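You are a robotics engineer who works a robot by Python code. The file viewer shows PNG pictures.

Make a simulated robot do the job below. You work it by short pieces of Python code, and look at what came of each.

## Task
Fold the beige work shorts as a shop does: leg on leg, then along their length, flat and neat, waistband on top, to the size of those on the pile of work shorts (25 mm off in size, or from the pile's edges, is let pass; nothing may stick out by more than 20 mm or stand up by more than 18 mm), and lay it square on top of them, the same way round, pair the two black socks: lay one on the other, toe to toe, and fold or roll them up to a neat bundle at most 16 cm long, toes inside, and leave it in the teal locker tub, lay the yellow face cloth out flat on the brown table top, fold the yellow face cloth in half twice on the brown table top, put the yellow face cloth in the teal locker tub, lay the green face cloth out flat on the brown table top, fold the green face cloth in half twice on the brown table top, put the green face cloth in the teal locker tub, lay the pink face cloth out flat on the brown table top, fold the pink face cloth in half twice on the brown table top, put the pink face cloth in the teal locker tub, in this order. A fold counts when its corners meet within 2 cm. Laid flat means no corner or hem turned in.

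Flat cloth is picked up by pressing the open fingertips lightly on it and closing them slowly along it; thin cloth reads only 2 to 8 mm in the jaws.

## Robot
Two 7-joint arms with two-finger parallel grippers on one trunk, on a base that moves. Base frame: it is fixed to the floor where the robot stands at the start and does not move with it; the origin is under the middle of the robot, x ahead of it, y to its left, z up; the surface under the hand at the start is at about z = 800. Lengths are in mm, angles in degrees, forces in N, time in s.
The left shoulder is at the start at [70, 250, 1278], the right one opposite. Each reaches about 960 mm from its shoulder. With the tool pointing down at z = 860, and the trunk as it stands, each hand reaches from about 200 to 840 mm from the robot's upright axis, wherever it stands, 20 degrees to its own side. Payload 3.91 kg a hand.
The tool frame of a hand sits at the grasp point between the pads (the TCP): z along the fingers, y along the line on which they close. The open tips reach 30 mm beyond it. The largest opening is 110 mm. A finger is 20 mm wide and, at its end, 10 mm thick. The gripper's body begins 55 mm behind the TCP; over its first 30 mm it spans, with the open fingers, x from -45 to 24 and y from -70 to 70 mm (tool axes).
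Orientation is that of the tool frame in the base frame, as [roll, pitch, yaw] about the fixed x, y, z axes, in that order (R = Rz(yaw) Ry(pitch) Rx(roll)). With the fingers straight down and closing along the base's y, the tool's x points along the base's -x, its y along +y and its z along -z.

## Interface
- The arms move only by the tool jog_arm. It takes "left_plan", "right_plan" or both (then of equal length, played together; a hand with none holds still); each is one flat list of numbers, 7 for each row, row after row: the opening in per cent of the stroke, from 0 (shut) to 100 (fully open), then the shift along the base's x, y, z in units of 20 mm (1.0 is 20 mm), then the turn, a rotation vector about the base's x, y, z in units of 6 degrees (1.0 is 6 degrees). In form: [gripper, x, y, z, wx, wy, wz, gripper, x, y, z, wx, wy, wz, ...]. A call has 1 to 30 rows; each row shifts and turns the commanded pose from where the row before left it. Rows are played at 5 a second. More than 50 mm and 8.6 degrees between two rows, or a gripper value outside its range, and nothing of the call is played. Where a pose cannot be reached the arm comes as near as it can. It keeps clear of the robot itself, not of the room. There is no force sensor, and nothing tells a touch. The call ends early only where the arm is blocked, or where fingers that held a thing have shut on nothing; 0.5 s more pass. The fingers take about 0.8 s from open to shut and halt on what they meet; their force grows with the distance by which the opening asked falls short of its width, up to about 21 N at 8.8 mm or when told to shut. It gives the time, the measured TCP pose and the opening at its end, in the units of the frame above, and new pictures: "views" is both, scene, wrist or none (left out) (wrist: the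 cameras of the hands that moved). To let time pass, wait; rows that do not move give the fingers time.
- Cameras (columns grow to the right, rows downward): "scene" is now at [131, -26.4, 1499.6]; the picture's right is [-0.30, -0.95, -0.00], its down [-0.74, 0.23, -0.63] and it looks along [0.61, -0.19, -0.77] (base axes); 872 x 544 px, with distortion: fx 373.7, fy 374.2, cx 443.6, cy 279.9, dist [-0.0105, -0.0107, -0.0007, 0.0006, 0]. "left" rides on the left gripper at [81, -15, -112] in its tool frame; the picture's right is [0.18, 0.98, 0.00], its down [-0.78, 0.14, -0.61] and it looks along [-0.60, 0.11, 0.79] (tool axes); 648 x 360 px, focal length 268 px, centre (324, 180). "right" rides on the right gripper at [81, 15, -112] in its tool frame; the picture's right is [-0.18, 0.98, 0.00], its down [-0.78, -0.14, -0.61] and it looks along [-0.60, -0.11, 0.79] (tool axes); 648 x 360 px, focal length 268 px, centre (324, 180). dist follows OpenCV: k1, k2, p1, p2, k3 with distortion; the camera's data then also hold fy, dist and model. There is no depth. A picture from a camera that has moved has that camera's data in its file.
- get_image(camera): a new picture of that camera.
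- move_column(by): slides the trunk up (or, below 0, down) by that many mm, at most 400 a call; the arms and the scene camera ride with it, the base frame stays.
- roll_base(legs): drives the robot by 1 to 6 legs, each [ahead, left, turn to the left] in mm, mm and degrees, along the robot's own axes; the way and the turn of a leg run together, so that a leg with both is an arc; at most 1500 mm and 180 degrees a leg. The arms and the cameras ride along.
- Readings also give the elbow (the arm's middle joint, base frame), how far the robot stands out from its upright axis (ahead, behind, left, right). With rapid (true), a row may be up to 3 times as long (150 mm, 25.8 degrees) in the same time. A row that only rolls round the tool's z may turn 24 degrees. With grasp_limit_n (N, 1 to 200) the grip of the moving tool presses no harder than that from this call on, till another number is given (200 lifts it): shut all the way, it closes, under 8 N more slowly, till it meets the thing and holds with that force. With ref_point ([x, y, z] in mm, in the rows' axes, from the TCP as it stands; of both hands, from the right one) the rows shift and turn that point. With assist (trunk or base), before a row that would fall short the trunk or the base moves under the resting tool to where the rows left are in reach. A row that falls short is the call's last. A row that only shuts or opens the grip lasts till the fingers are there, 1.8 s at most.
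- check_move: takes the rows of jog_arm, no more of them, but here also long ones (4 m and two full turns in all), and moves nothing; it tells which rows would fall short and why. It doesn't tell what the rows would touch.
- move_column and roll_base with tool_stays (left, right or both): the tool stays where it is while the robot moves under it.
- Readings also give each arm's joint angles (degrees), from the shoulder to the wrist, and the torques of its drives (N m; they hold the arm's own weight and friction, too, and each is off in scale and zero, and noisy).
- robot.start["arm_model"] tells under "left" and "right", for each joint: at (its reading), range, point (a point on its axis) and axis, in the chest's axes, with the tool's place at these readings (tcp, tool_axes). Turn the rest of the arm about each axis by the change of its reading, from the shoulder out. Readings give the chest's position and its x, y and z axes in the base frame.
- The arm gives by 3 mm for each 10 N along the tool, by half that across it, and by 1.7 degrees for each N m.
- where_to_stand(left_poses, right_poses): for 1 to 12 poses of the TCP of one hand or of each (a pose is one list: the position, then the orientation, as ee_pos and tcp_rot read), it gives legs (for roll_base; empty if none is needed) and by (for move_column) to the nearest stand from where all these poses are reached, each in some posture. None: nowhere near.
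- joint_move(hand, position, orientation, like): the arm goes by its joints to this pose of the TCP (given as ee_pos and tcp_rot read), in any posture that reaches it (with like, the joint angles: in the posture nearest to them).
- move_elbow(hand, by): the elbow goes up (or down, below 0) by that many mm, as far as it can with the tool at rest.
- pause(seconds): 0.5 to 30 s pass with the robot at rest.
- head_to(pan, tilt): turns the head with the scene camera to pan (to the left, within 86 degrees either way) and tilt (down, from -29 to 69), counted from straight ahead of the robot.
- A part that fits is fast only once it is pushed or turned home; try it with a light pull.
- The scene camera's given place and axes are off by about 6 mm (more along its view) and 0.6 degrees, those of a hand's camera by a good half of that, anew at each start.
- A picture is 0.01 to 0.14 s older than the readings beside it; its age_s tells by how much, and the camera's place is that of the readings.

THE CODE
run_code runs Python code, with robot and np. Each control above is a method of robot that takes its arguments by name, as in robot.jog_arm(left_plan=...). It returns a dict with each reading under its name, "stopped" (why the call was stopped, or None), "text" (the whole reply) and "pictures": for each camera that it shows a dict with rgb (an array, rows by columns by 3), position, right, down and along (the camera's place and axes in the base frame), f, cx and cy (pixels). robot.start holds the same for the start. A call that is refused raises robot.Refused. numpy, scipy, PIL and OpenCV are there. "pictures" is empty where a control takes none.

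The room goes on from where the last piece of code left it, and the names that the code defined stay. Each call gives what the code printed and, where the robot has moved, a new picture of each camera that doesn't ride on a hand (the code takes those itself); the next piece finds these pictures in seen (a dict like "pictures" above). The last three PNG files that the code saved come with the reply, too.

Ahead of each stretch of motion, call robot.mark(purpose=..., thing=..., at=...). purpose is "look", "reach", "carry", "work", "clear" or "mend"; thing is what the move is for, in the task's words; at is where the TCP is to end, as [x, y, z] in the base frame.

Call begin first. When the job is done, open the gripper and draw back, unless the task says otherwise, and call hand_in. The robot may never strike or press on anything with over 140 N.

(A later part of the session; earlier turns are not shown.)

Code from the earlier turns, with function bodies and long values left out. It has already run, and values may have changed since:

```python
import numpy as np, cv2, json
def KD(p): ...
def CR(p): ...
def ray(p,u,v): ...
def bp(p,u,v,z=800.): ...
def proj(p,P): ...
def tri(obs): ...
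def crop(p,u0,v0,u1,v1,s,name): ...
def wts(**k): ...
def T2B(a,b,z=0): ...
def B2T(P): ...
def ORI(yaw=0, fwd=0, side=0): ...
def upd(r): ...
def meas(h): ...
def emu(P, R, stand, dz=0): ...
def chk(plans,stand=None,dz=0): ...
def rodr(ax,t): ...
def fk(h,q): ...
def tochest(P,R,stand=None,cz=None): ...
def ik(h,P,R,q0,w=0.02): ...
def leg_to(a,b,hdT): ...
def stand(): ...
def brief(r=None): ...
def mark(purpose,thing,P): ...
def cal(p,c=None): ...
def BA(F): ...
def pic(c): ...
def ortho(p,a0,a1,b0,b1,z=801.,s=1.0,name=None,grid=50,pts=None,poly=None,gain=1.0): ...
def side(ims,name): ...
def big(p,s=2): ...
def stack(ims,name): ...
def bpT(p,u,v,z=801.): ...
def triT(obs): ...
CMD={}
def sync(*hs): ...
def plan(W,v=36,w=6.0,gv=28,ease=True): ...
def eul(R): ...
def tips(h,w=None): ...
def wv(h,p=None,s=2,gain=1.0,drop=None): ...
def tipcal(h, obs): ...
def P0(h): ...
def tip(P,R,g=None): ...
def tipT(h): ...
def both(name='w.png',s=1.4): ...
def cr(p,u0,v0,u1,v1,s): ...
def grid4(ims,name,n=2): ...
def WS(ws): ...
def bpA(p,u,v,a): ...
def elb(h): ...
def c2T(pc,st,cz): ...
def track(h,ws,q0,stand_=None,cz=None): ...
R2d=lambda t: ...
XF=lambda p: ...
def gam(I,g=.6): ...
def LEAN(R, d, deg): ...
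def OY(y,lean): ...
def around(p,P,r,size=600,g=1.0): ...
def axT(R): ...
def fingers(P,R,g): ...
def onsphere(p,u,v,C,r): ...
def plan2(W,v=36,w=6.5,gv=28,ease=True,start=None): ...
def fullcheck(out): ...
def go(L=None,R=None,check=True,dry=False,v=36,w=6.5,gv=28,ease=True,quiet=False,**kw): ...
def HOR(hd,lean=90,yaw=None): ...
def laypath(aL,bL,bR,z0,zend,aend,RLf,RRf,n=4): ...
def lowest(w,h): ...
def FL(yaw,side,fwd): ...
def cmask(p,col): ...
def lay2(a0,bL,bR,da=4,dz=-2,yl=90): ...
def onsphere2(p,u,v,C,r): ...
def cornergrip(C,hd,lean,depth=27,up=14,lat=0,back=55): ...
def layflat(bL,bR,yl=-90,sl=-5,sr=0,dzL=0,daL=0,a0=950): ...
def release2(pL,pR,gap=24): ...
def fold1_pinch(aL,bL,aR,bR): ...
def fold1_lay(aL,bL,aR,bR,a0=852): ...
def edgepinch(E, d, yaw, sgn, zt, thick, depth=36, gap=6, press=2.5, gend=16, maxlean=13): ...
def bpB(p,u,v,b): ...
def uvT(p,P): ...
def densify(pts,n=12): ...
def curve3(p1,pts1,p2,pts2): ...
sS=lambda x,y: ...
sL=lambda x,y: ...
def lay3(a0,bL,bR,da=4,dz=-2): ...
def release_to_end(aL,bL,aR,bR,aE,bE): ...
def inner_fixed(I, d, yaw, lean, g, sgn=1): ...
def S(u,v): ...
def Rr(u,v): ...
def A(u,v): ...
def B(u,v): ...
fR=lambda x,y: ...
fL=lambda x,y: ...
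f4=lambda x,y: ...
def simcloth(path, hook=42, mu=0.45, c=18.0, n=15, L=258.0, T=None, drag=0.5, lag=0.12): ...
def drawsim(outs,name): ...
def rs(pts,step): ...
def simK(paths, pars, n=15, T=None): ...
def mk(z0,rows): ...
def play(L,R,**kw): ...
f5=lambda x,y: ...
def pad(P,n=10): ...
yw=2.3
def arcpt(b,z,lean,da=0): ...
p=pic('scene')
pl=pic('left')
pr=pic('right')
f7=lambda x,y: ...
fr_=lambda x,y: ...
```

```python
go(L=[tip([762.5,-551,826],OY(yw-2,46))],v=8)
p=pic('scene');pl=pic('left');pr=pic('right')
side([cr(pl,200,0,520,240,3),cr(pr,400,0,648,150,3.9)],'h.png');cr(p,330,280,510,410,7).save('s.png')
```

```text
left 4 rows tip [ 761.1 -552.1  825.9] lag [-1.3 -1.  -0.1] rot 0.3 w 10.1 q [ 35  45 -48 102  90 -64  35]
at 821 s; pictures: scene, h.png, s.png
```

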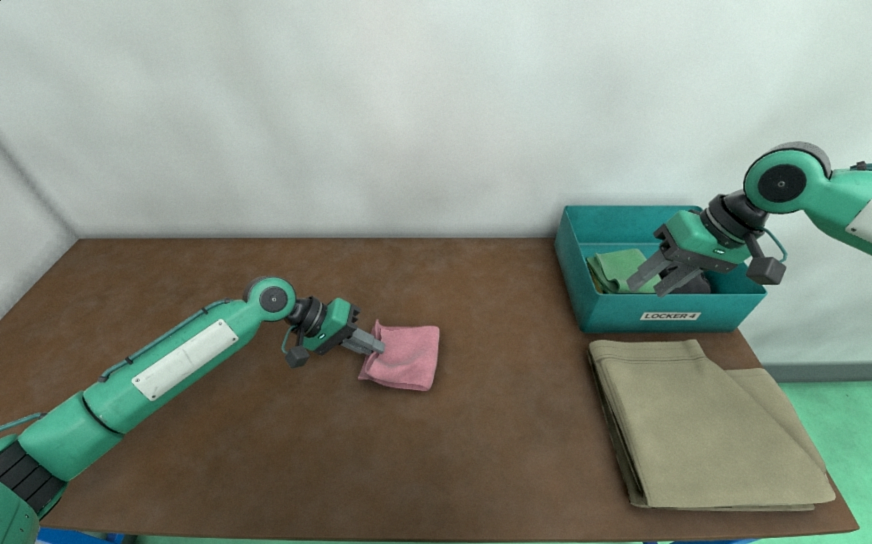

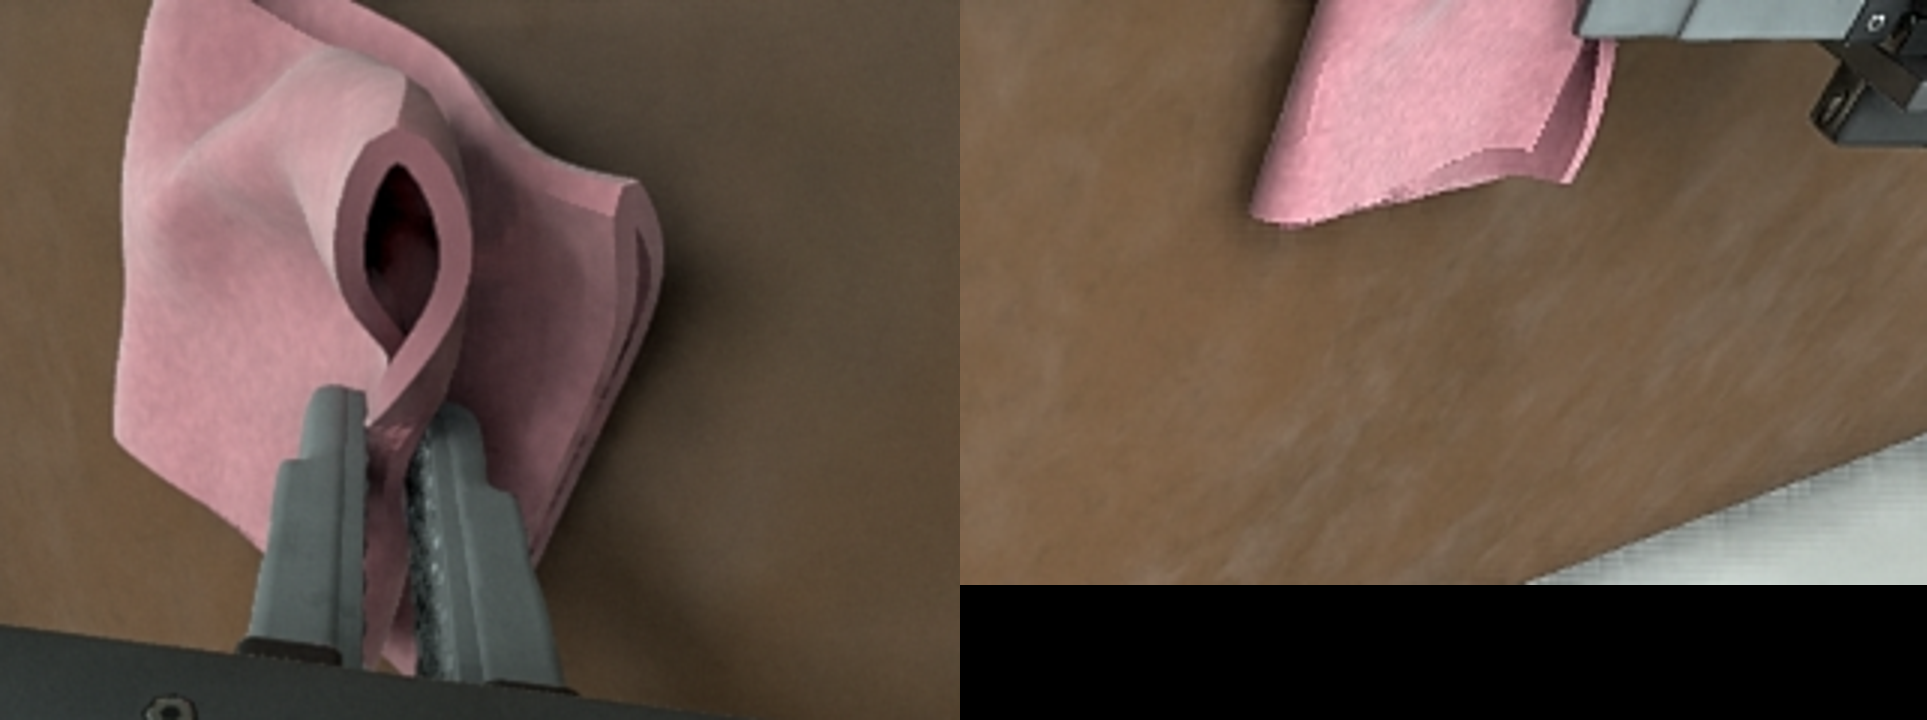

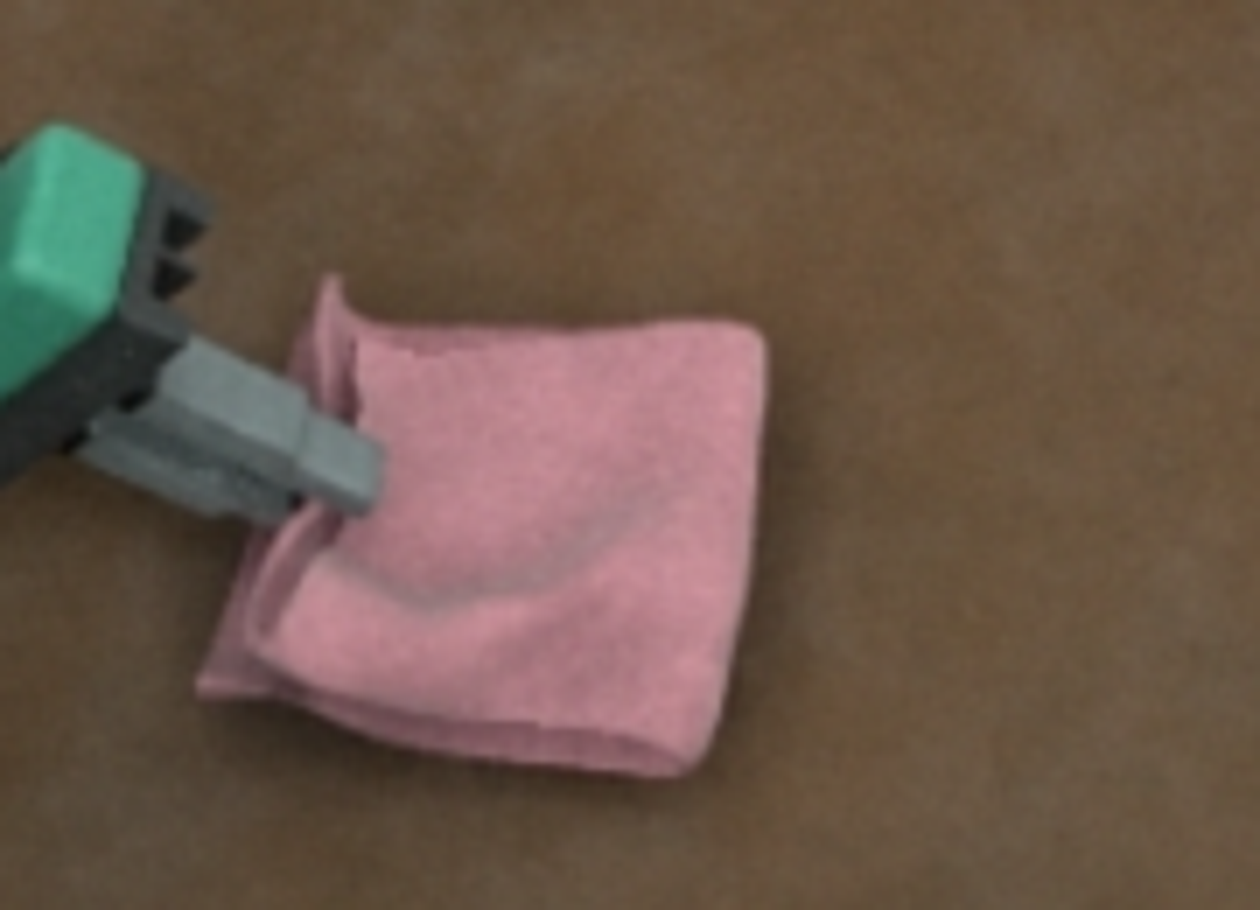

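```python
Bf=bpT(p,*f7(300,332),809);Bn=triT([(p,*f7(197,686)),(pl,200+636/3,182/3)])[0]
print(Bf,Bn,'spine',bpT(p,*f7(765,335),812),bpT(p,*f7(750,560),812),bpT(p,*f7(700,760),812))
print('B edge',[bpT(pl,200+x/3,y/3,805) for x,y in [(640,340),(590,450),(545,555)]])
print('far hem',[bpT(p,*f7(x,y),809) for x,y in [(400,324),(550,330)]],'near',[bpT(p,*f7(x,y),806) for x,y in [(400,750),(520,765),(650,777)]])
print('T2',triT([(p,*f7(332,274)),(pr,*fr_(1568,182))]),'T1',triT([(p,*f7(358,343)),(pr,*fr_(1532,151))]))
```

```text
[ 826.6 -530.4  809. ] [ 702.8 -521.9  823.3] spine [ 823.  -666.7  812. ] [ 747.7 -663.3  812. ] [ 688.9 -651.3  812. ]
B edge [array([ 728. , -519.7,  805. ]), array([ 750.7, -520.5,  805. ]), array([ 776.7, -520.8,  805. ])]
far hem [array([ 829.5, -559.5,  809. ]), array([ 827.2, -603.7,  809. ])] near [array([ 694.9, -573.3,  806. ]), array([ 690.7, -604.7,  806. ]), array([ 687.3, -638.3,  806. ])]
T2 (array([ 824.9, -543.7,  833.1]), array([3.5, 3.5])) T1 (array([ 814.3, -550.2,  817.3]), array([1.8, 1.8]))
at 821 s; pictures: none, as the robot has not moved
```

```python
u_=np.array([np.sin(np.radians(5)),np.cos(np.radians(5))]); n_=np.array([u_[1],-u_[0]]); E0=np.array([764.5,-522.5])
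def sp(s,z,lean,lat=0):
    q=E0+s*u_+lat*n_; return tip([q[0],q[1],z],OY(-2,lean))
mark('mend','pink face cloth',T2B(*sp(-14,826,46,4)[0]))
go(L=[sp(-50,862,40),sp(-92,905,28,1),sp(-108,923,24,3)],v=18)
go(L=[sp(-62,900,34,4),sp(-33,868,41,4),sp(-19,843,45,4),sp(-14,827,46,4)],v=14)
p=pic('scene');pl=pic('left');pr=pic('right')
side([cr(pl,200,0,520,240,3),cr(pr,400,0,648,150,3.9)],'h.png');cr(p,330,280,510,410,7).save('s.png')
```

```text
left 9 rows tip [ 757.  -631.9  922.7] lag [-1.  -1.6 -0.3] rot 0.2 w 10.5 q [ 56  32 -58 108  76 -88  64]
left 14 rows tip [ 766.1 -537.2  826.2] lag [-1.1 -0.4 -0.8] rot 0.1 w 10.1 q [ 35  45 -48 100  93 -67  31]
at 827 s; pictures: scene, h.png, s.png
```

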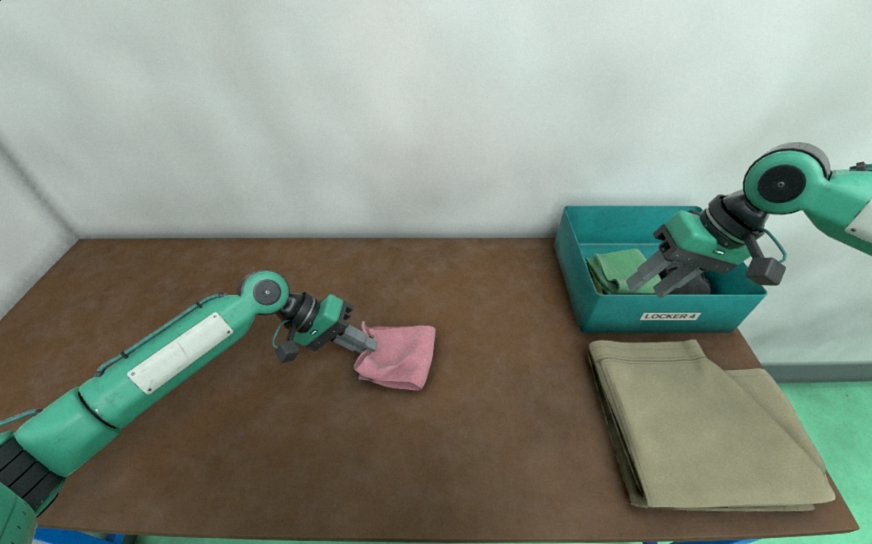

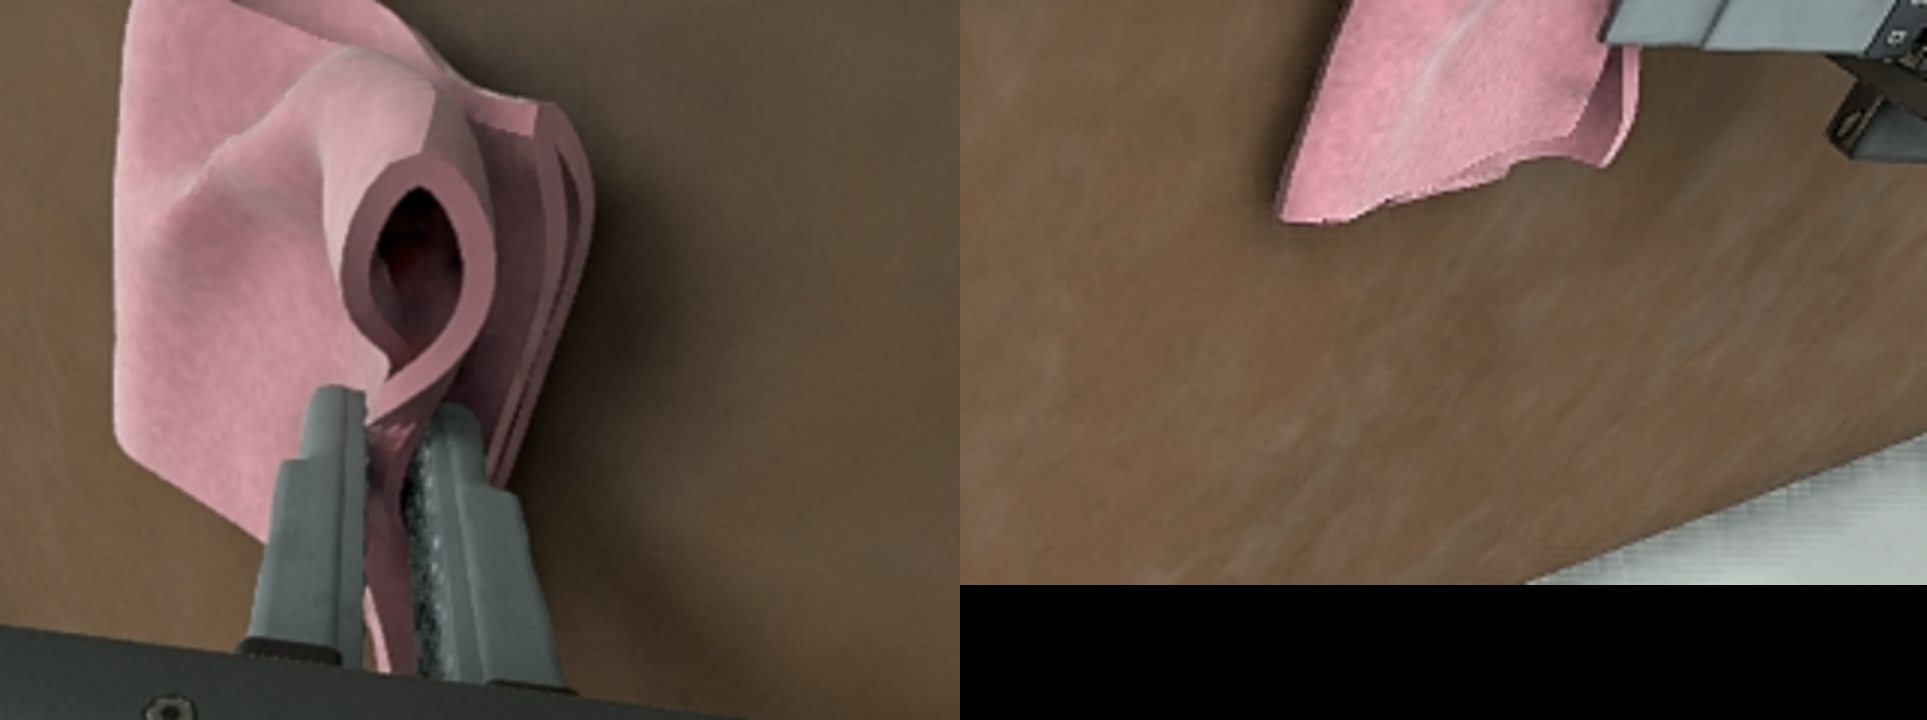

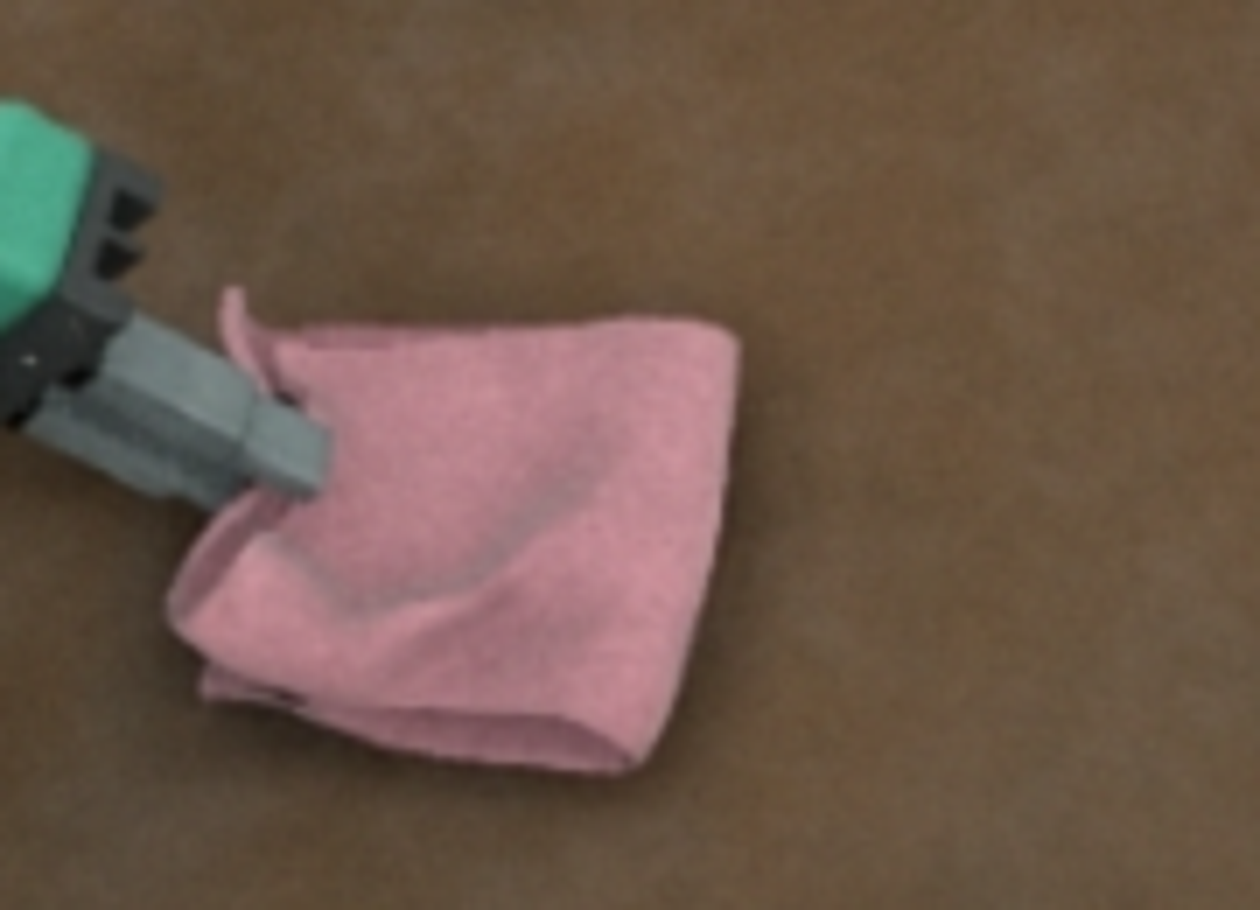

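```python
print('T2',triT([(p,*f7(234,288)),(pr,*fr_(1605,166))]),'T1',triT([(p,*f7(276,342)),(pr,*fr_(1570,135))]))
print('Bn',triT([(p,*f7(201,690)),(pl,200+545/3,105/3)]),'loop',triT([(p,*f7(175,625)),(pl,200+425/3,160/3)]))
print('B edge',[bpT(pl,200+x/3,y/3,805) for x,y in [(570,310),(540,400),(510,480)]])
print('spine',bpT(p,*f7(738,345),812),bpT(p,*f7(712,560),812),bpT(p,*f7(640,760),812))
side([cr(p,355,310,405,350,16),cr(pr,510,0,590,60,10.5)],'h.png')
```

```text
T2 (array([ 826.1, -514. ,  825.9]), array([3.5, 3.5])) T1 (array([ 814.7, -526.2,  815. ]), array([3.6, 3.6]))
Bn (array([ 703.1, -522.8,  822.7]), array([0.2, 0.2])) loop (array([ 708.2, -520.5,  848.9]), array([1.3, 1.3]))
B edge [array([ 735. , -518.4,  805. ]), array([ 753.3, -518.9,  805. ]), array([ 772.5, -520.1,  805. ])]
spine [ 820.  -658.8  812. ] [ 748.2 -652.9  812. ] [ 689.3 -635.8  812. ]
at 827 s; pictures: h.png
```

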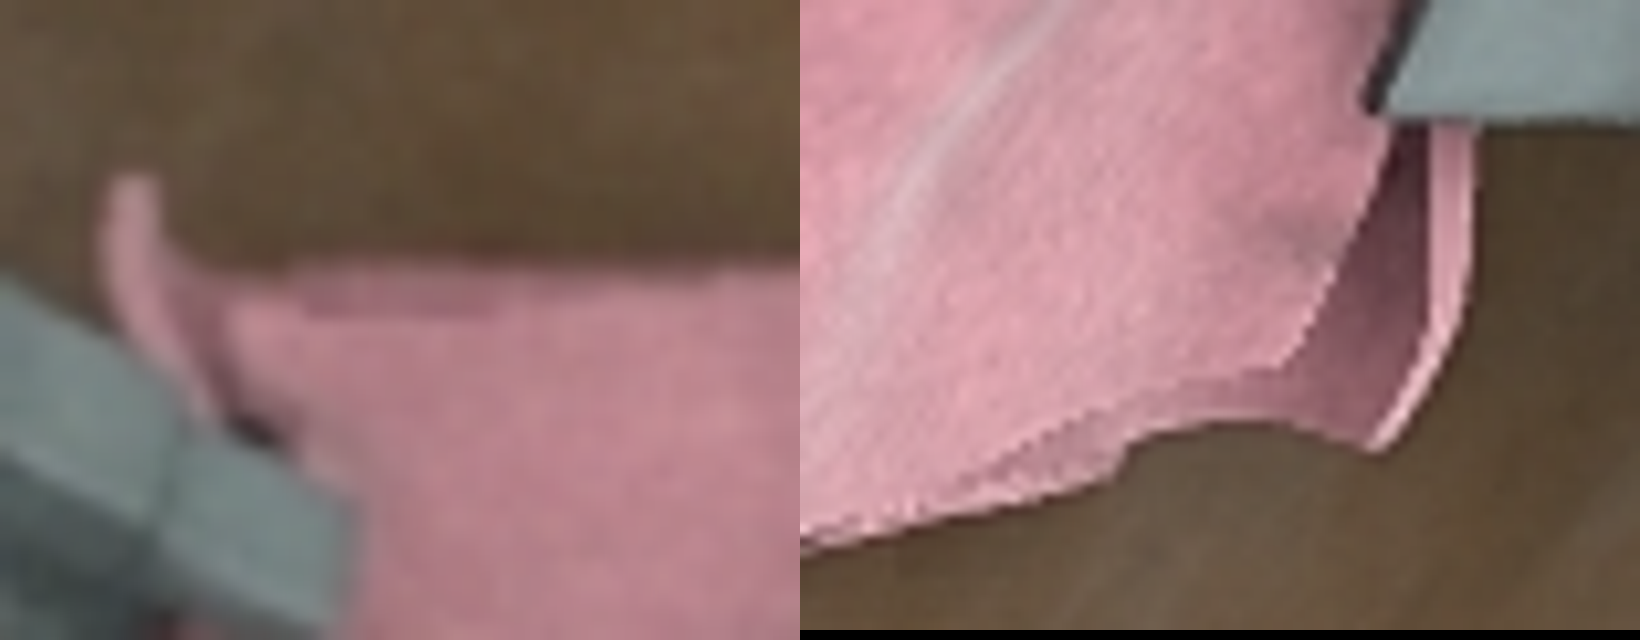

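```python
R46=OY(-5,46)
mark('clear','pink face cloth',T2B(*tip([772,-480,866],OY(-4,40))[0]))
go(L=[tip([768,-542,826],R46,0)],v=8)
go(L=[tip([768,-550,834],R46,32),tip([771,-508,835],R46,32),tip([772,-480,866],OY(-4,40),34)],v=[6,12,18],gv=10)
upd(robot.pause(seconds=0.6))
p=pic('scene');pl=pic('left');pr=pic('right')
side([cr(pl,150,0,470,240,3),cr(pr,400,0,648,150,3.9)],'h.png');cr(p,330,280,510,410,7).save('s.png')
```

```text
left 2 rows tip [ 767.1 -542.5  826. ] lag [-0.8 -0.6  0.1] rot 0.2 w 10.1 q [ 36  44 -48  98  94 -69  28]
left 11 rows tip [ 771.3 -480.4  865.8] lag [-0.6 -0.4 -0.3] rot 0.1 w 35.1 q [ 40  50 -46 101  95 -75  31]
at 831 s; pictures: scene, h.png, s.png
```

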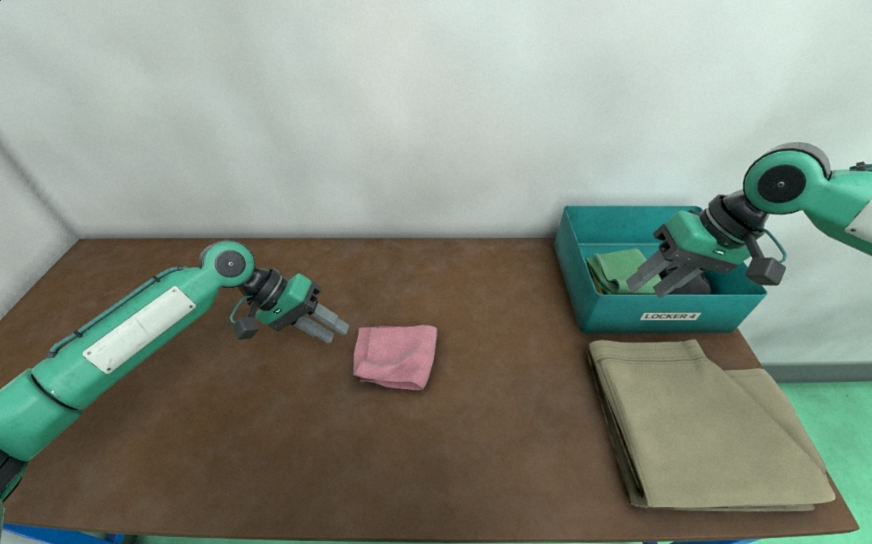

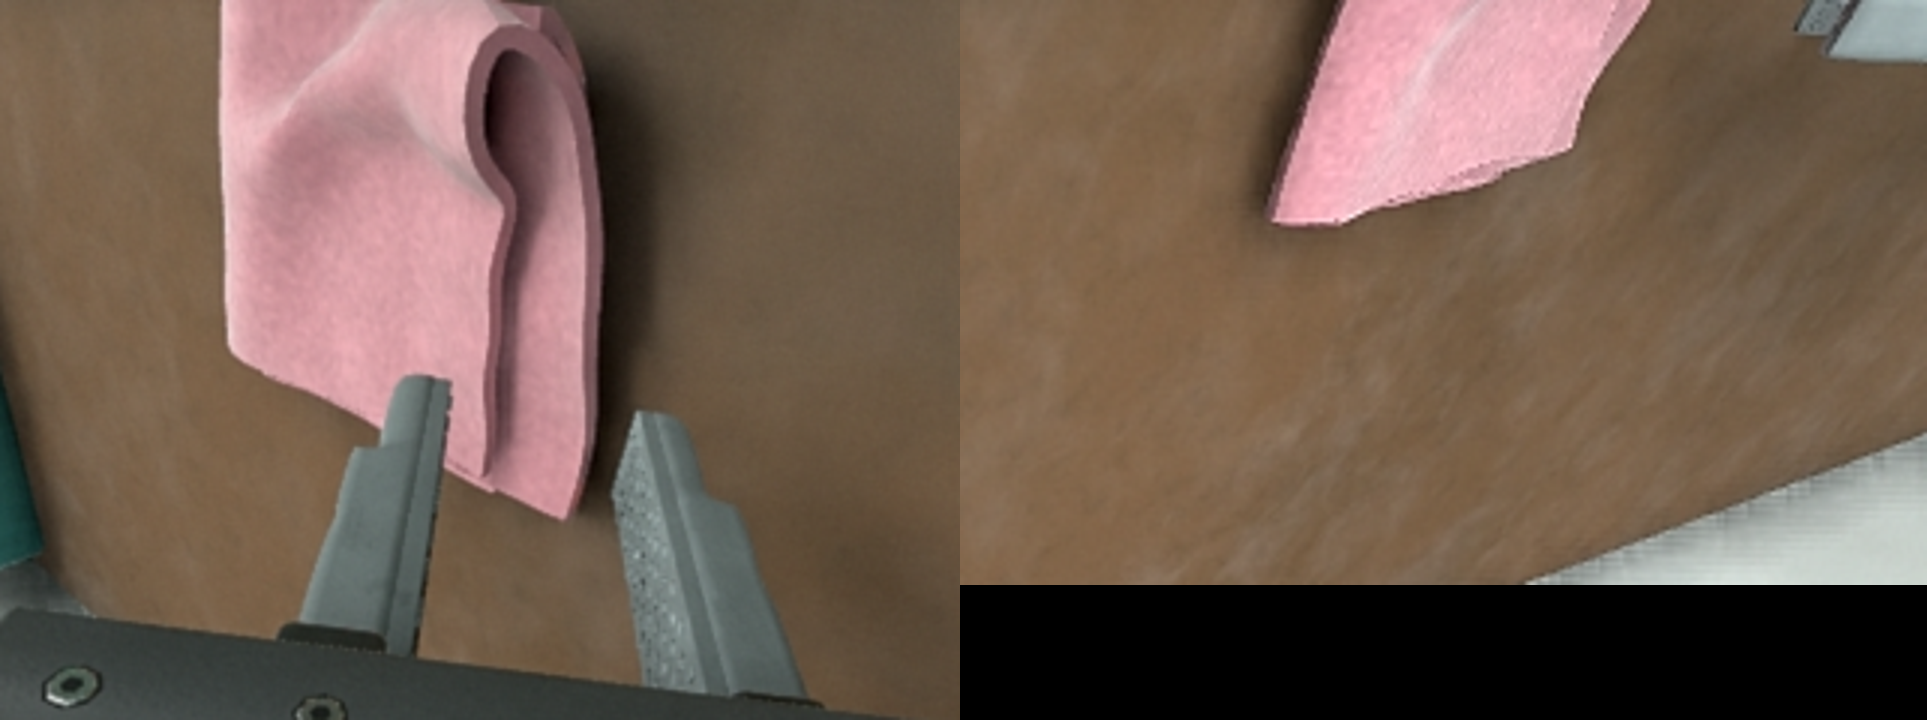

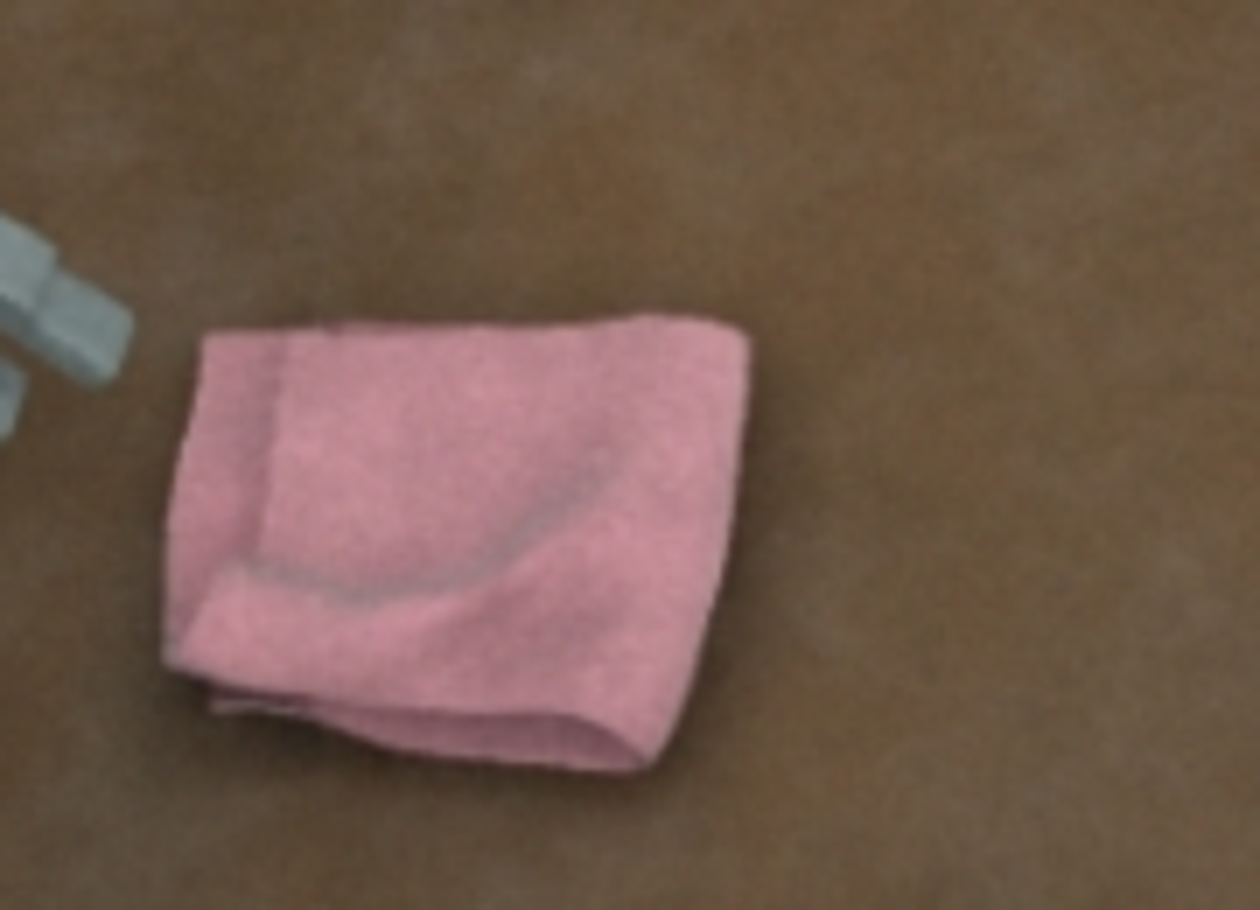

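```python
fl_=lambda x,y:(150+x/3,y/3)
print('T2',triT([(p,*f7(204,337)),(pl,*fl_(565,518))]),triT([(p,*f7(204,337)),(pr,*fr_(1573,148))]))
print('T1',triT([(p,*f7(292,335)),(pl,*fl_(484,474))]))
print('B2',bpT(pl,*fl_(493,491),809),bpT(p,*f7(325,326),809),bpT(pr,*fr_(1495,181),809))
print('Bn',triT([(p,*f7(211,705)),(pl,*fl_(545,8))]),'loop',triT([(p,*f7(168,662)),(pl,*fl_(510,28))]))
print('T1 hem kink',triT([(p,*f7(250,565)),(pl,*fl_(505,200))]))
print('spine',bpT(p,*f7(748,340),812),bpT(p,*f7(722,560),812),bpT(p,*f7(652,760),812))
big(pl,2.6).save('h.png'); cr(pl,270,130,360,190,14).save('s.png')
```

```text
T2 (array([ 823.7, -502.9,  812.3]), array([0.6, 0.6])) (array([ 826.4, -501.2,  802.5]), array([3.1, 3.1]))
T1 (array([ 819.4, -530.1,  818.5]), array([0.3, 0.3]))
B2 [ 831.2 -533.4  809. ] [ 829.4 -537.1  809. ] [ 825.1 -553.6  809. ]
Bn (array([ 700.8, -525.8,  820.9]), array([0.8, 0.8])) loop (array([ 703.5, -518.2,  839.9]), array([1.9, 1.9]))
T1 hem kink (array([ 740.8, -530.1,  822.5]), array([0.4, 0.4]))
spine [ 821.8 -661.6  812. ] [ 748.2 -655.5  812. ] [ 689.3 -638.8  812. ]
at 831 s; pictures: h.png, s.png
```

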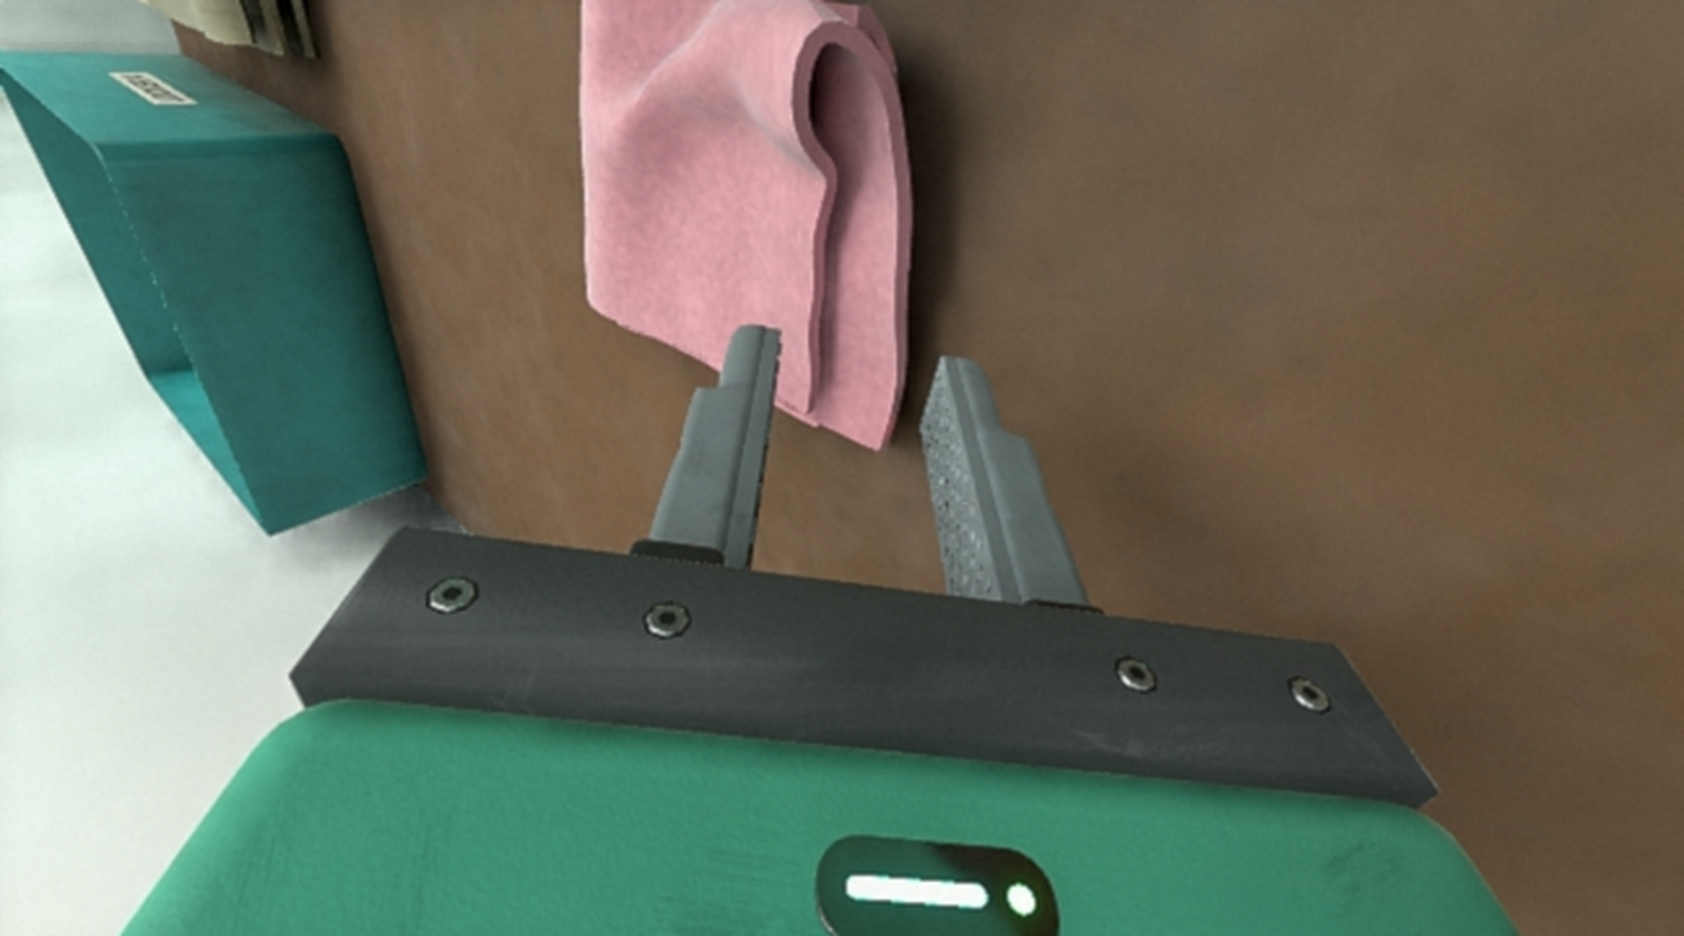

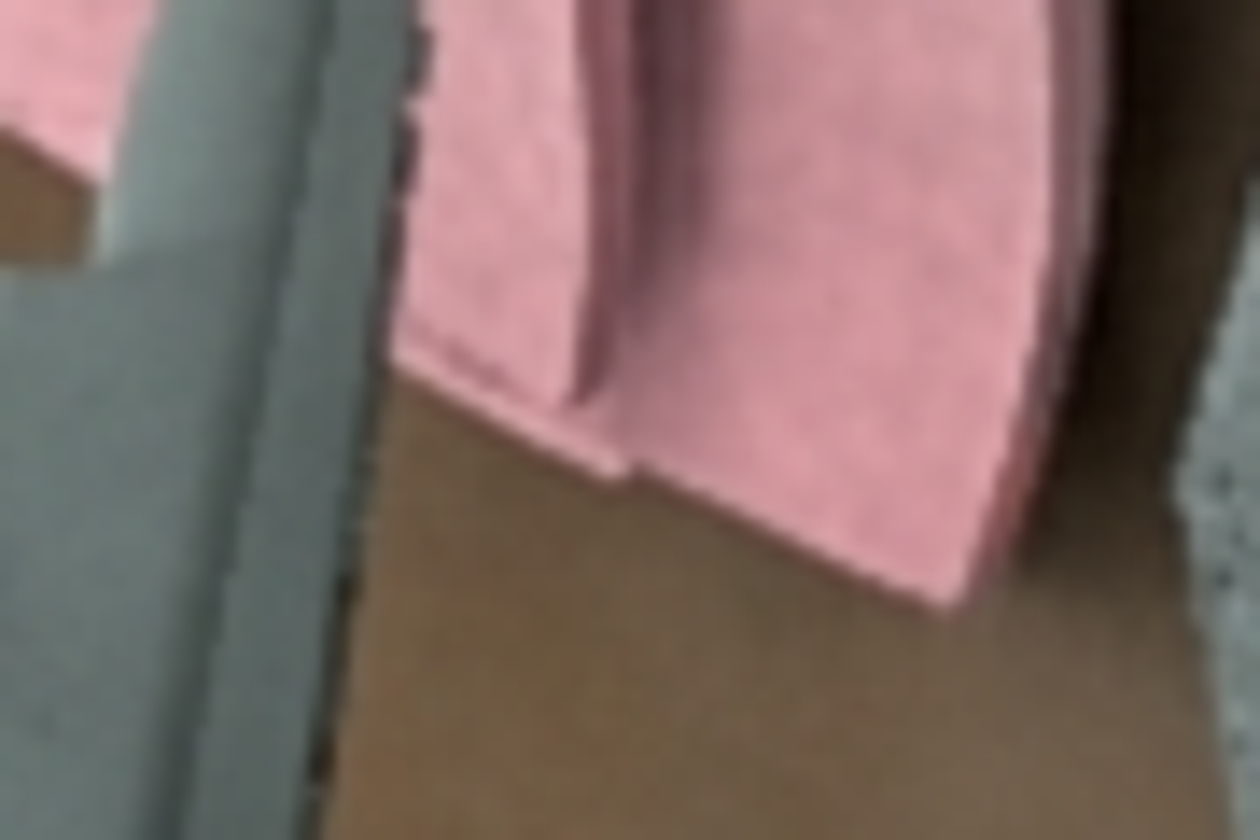

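```python
hem2=[fl_(*q) for q in [(565,518),(580,470),(584,420),(583,350),(585,280),(583,200),(575,130),(555,75)]]
sc2=[f7(*q) for q in [(204,337),(196,390),(181,450),(168,520),(164,590),(166,660)]]
for r in curve3(pl,hem2,p,sc2): print('T2',r)
hem1=[fl_(*q) for q in [(484,474),(486,430),(485,370),(489,300),(500,230)]]
sc1=[f7(*q) for q in [(292,335),(280,390),(271,450),(266,510),(255,560)]]
for r in curve3(pl,hem1,p,sc1): print('T1',r)
```

```text
T2 (array([ 823.7, -502.9,  812.3]), array([0.6, 0.6]))
T2 (array([ 809. , -502.9,  809.7]), array([0.2, 0.2]))
T2 (array([ 792.3, -503.1,  812.2]), array([0., 0.]))
T2 (array([ 771.3, -504.2,  817. ]), array([0.2, 0.2]))
T2 (array([ 753.7, -505.3,  820.2]), array([0.2, 0.2]))
T2 (array([ 736. , -507.9,  822.6]), array([0.2, 0.2]))
T2 (array([ 722.1, -510.8,  825.5]), array([0.1, 0.1]))
T2 (array([ 712.1, -513.7,  831.1]), array([0., 0.]))
T1 (array([ 819.4, -530.1,  818.5]), array([0.3, 0.3]))
T1 (array([ 804.5, -530.1,  820.3]), array([0.2, 0.2]))
T1 (array([ 785.1, -530.6,  822.8]), array([0.2, 0.2]))
T1 (array([ 766.2, -531.5,  823.4]), array([0.2, 0.2]))
T1 (array([ 748.5, -531.3,  822. ]), array([0.1, 0.1]))
at 831 s; pictures: none, as the robot has not moved
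```

```python
def pin2(a,b_in,z_in,g,z_out,yaw=-2):
    lean=np.degrees(np.arcsin((z_in-z_out)/(g+10))); y=np.radians(yaw)
    return ([a-np.sin(y)*g/2,b_in+np.cos(y)*g/2,(z_in+z_out)/2],OY(yaw,lean),g)
W=[pin2(784,-552,810,g,zo) for g,zo in [(55,805),(40,809),(28,812.5),(16,813)]]
for w in W: print(fingers(*w))
mark('mend','pink face cloth',T2B(*tip(*W[-1])[0]))
go(L=[tip([783,-512,858],OY(-3,18),50),tip(np.array(W[0][0])+[0,0,24],W[0][1],55),tip(*W[0])],v=[20,16,7])
go(L=[tip(*W[1]),tip(*W[2]),tip(*W[3]),(None,None,0)],v=6,gv=5,ease=False)
p=pic('scene');pl=pic('left');pr=pic('right')
side([cr(pl,200,0,520,240,3),cr(pr,400,0,648,150,3.9)],'h.png');cr(p,330,280,510,410,7).save('s.png')
```

```text
(array([ 783.8, -556.9,  810. ]), array([ 786.1, -492.1,  805. ]))
(array([ 783.8, -557. ,  810. ]), array([ 785.6, -507. ,  809. ]))
(array([ 783.8, -557. ,  810. ]), array([ 785.2, -519.1,  812.5]))
(array([ 783.8, -556.9,  810. ]), array([ 784.7, -531.1,  813. ]))
left 10 rows tip [ 783.6 -525.9  810.2] lag [-1.2 -1.4  2.7] rot 0.2 w 55.8 q [ 53  36 -66 100  64 -92  55]
left 10 rows tip [ 784.  -545.4  814.5] lag [-0.4 -1.5  3. ] rot 0.3 w 9.4 q [  57   29  -71   98   58 -101   61]
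at 836 s; pictures: scene, h.png, s.png
```

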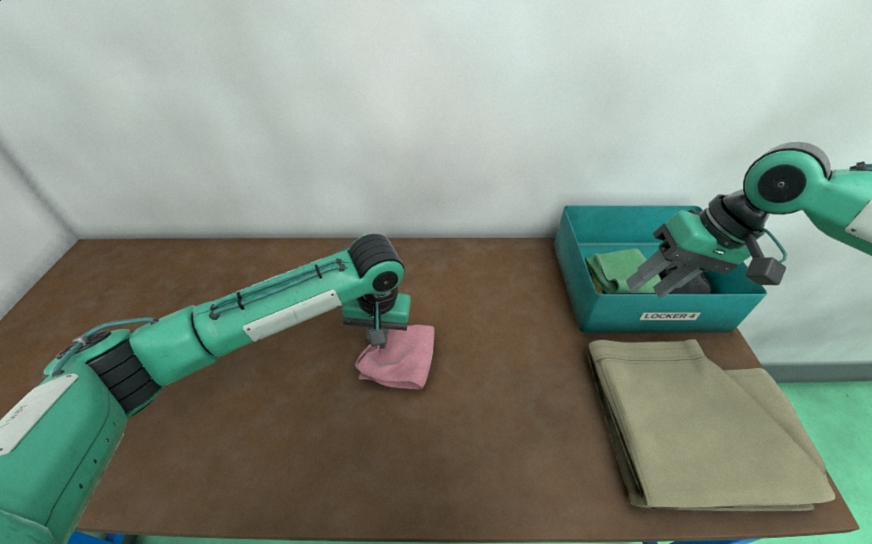

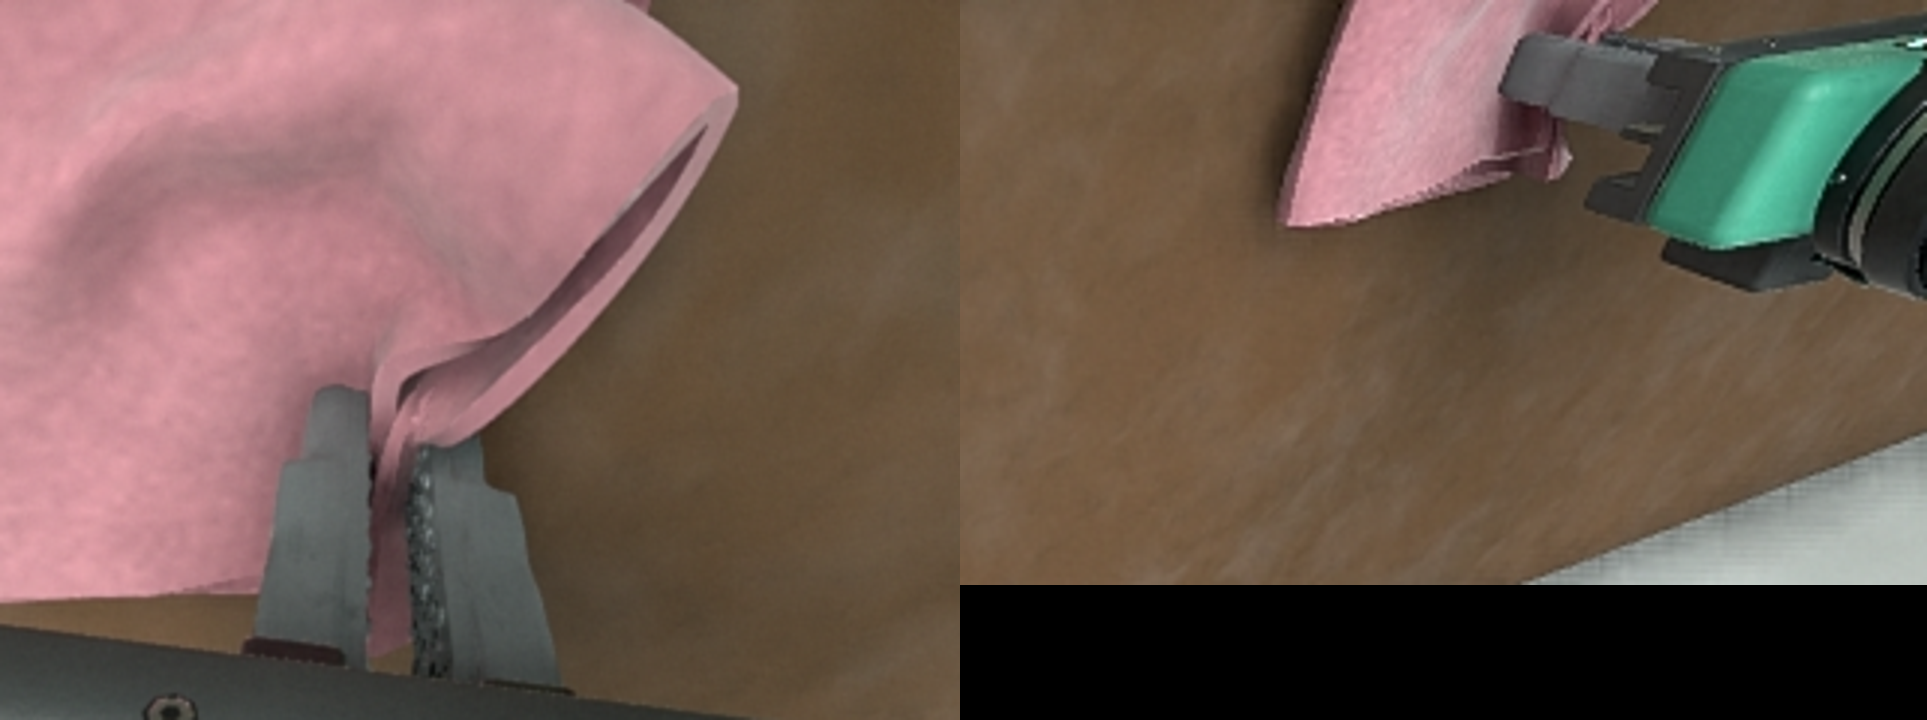

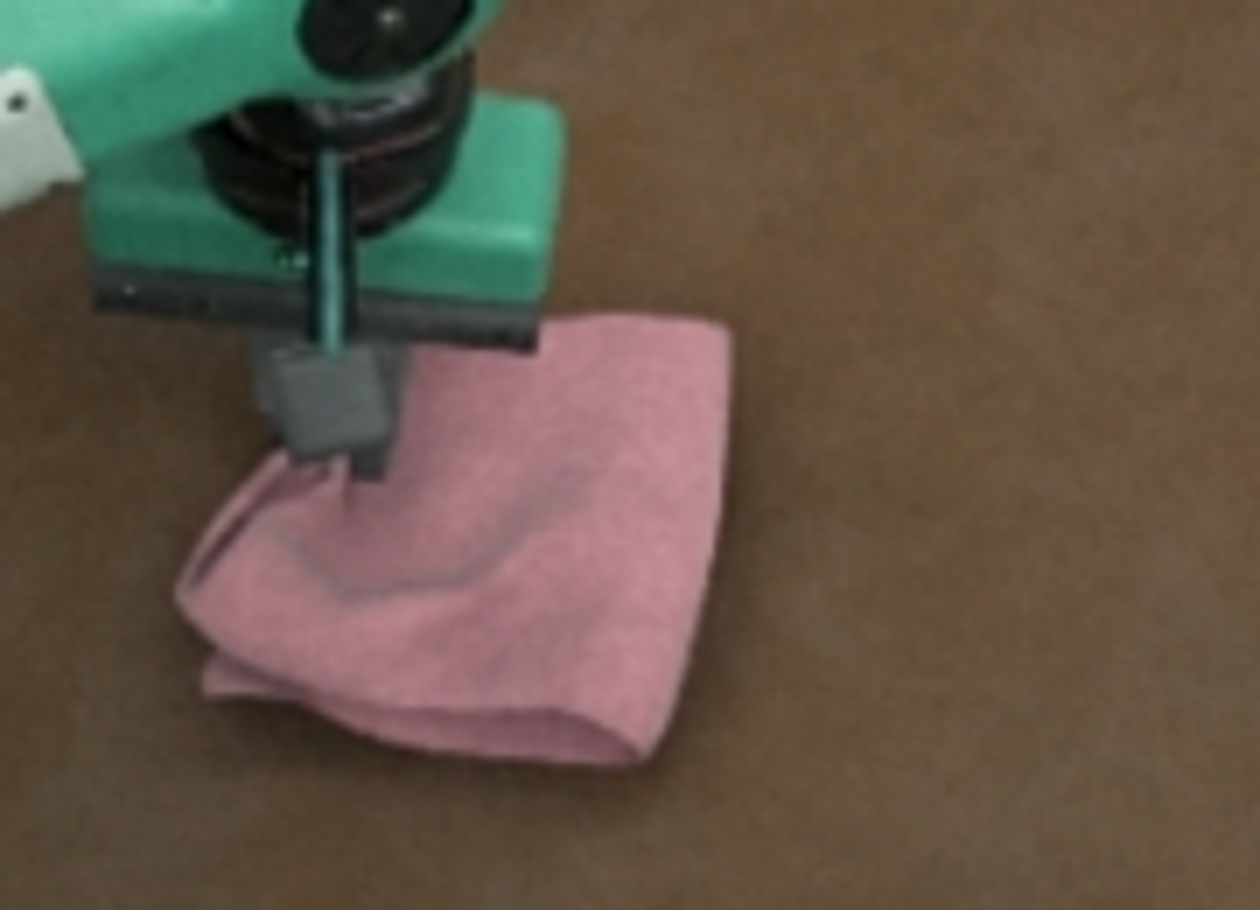

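```python
mark('mend','pink face cloth',T2B(*tip([782,-616,884],OY(-4,15))[0]))
go(L=[tip([785,-560,848],OY(-3,3)),tip([784,-590,876],OY(-4,10)),tip([782,-616,884],OY(-4,15))],v=14)
p=pic('scene');pl=pic('left');pr=pic('right')
side([cr(pl,200,0,520,240,3),cr(pr,400,0,648,150,3.9)],'h.png');cr(p,330,280,510,410,7).save('s.png')
```

```text
left 10 rows tip [ 781.4 -617.4  883.5] lag [-0.6 -1.5 -0.5] rot 0.2 w 7.4 q [ 56  28 -61 102  70 -93  59]
at 839 s; pictures: scene, h.png, s.png
```

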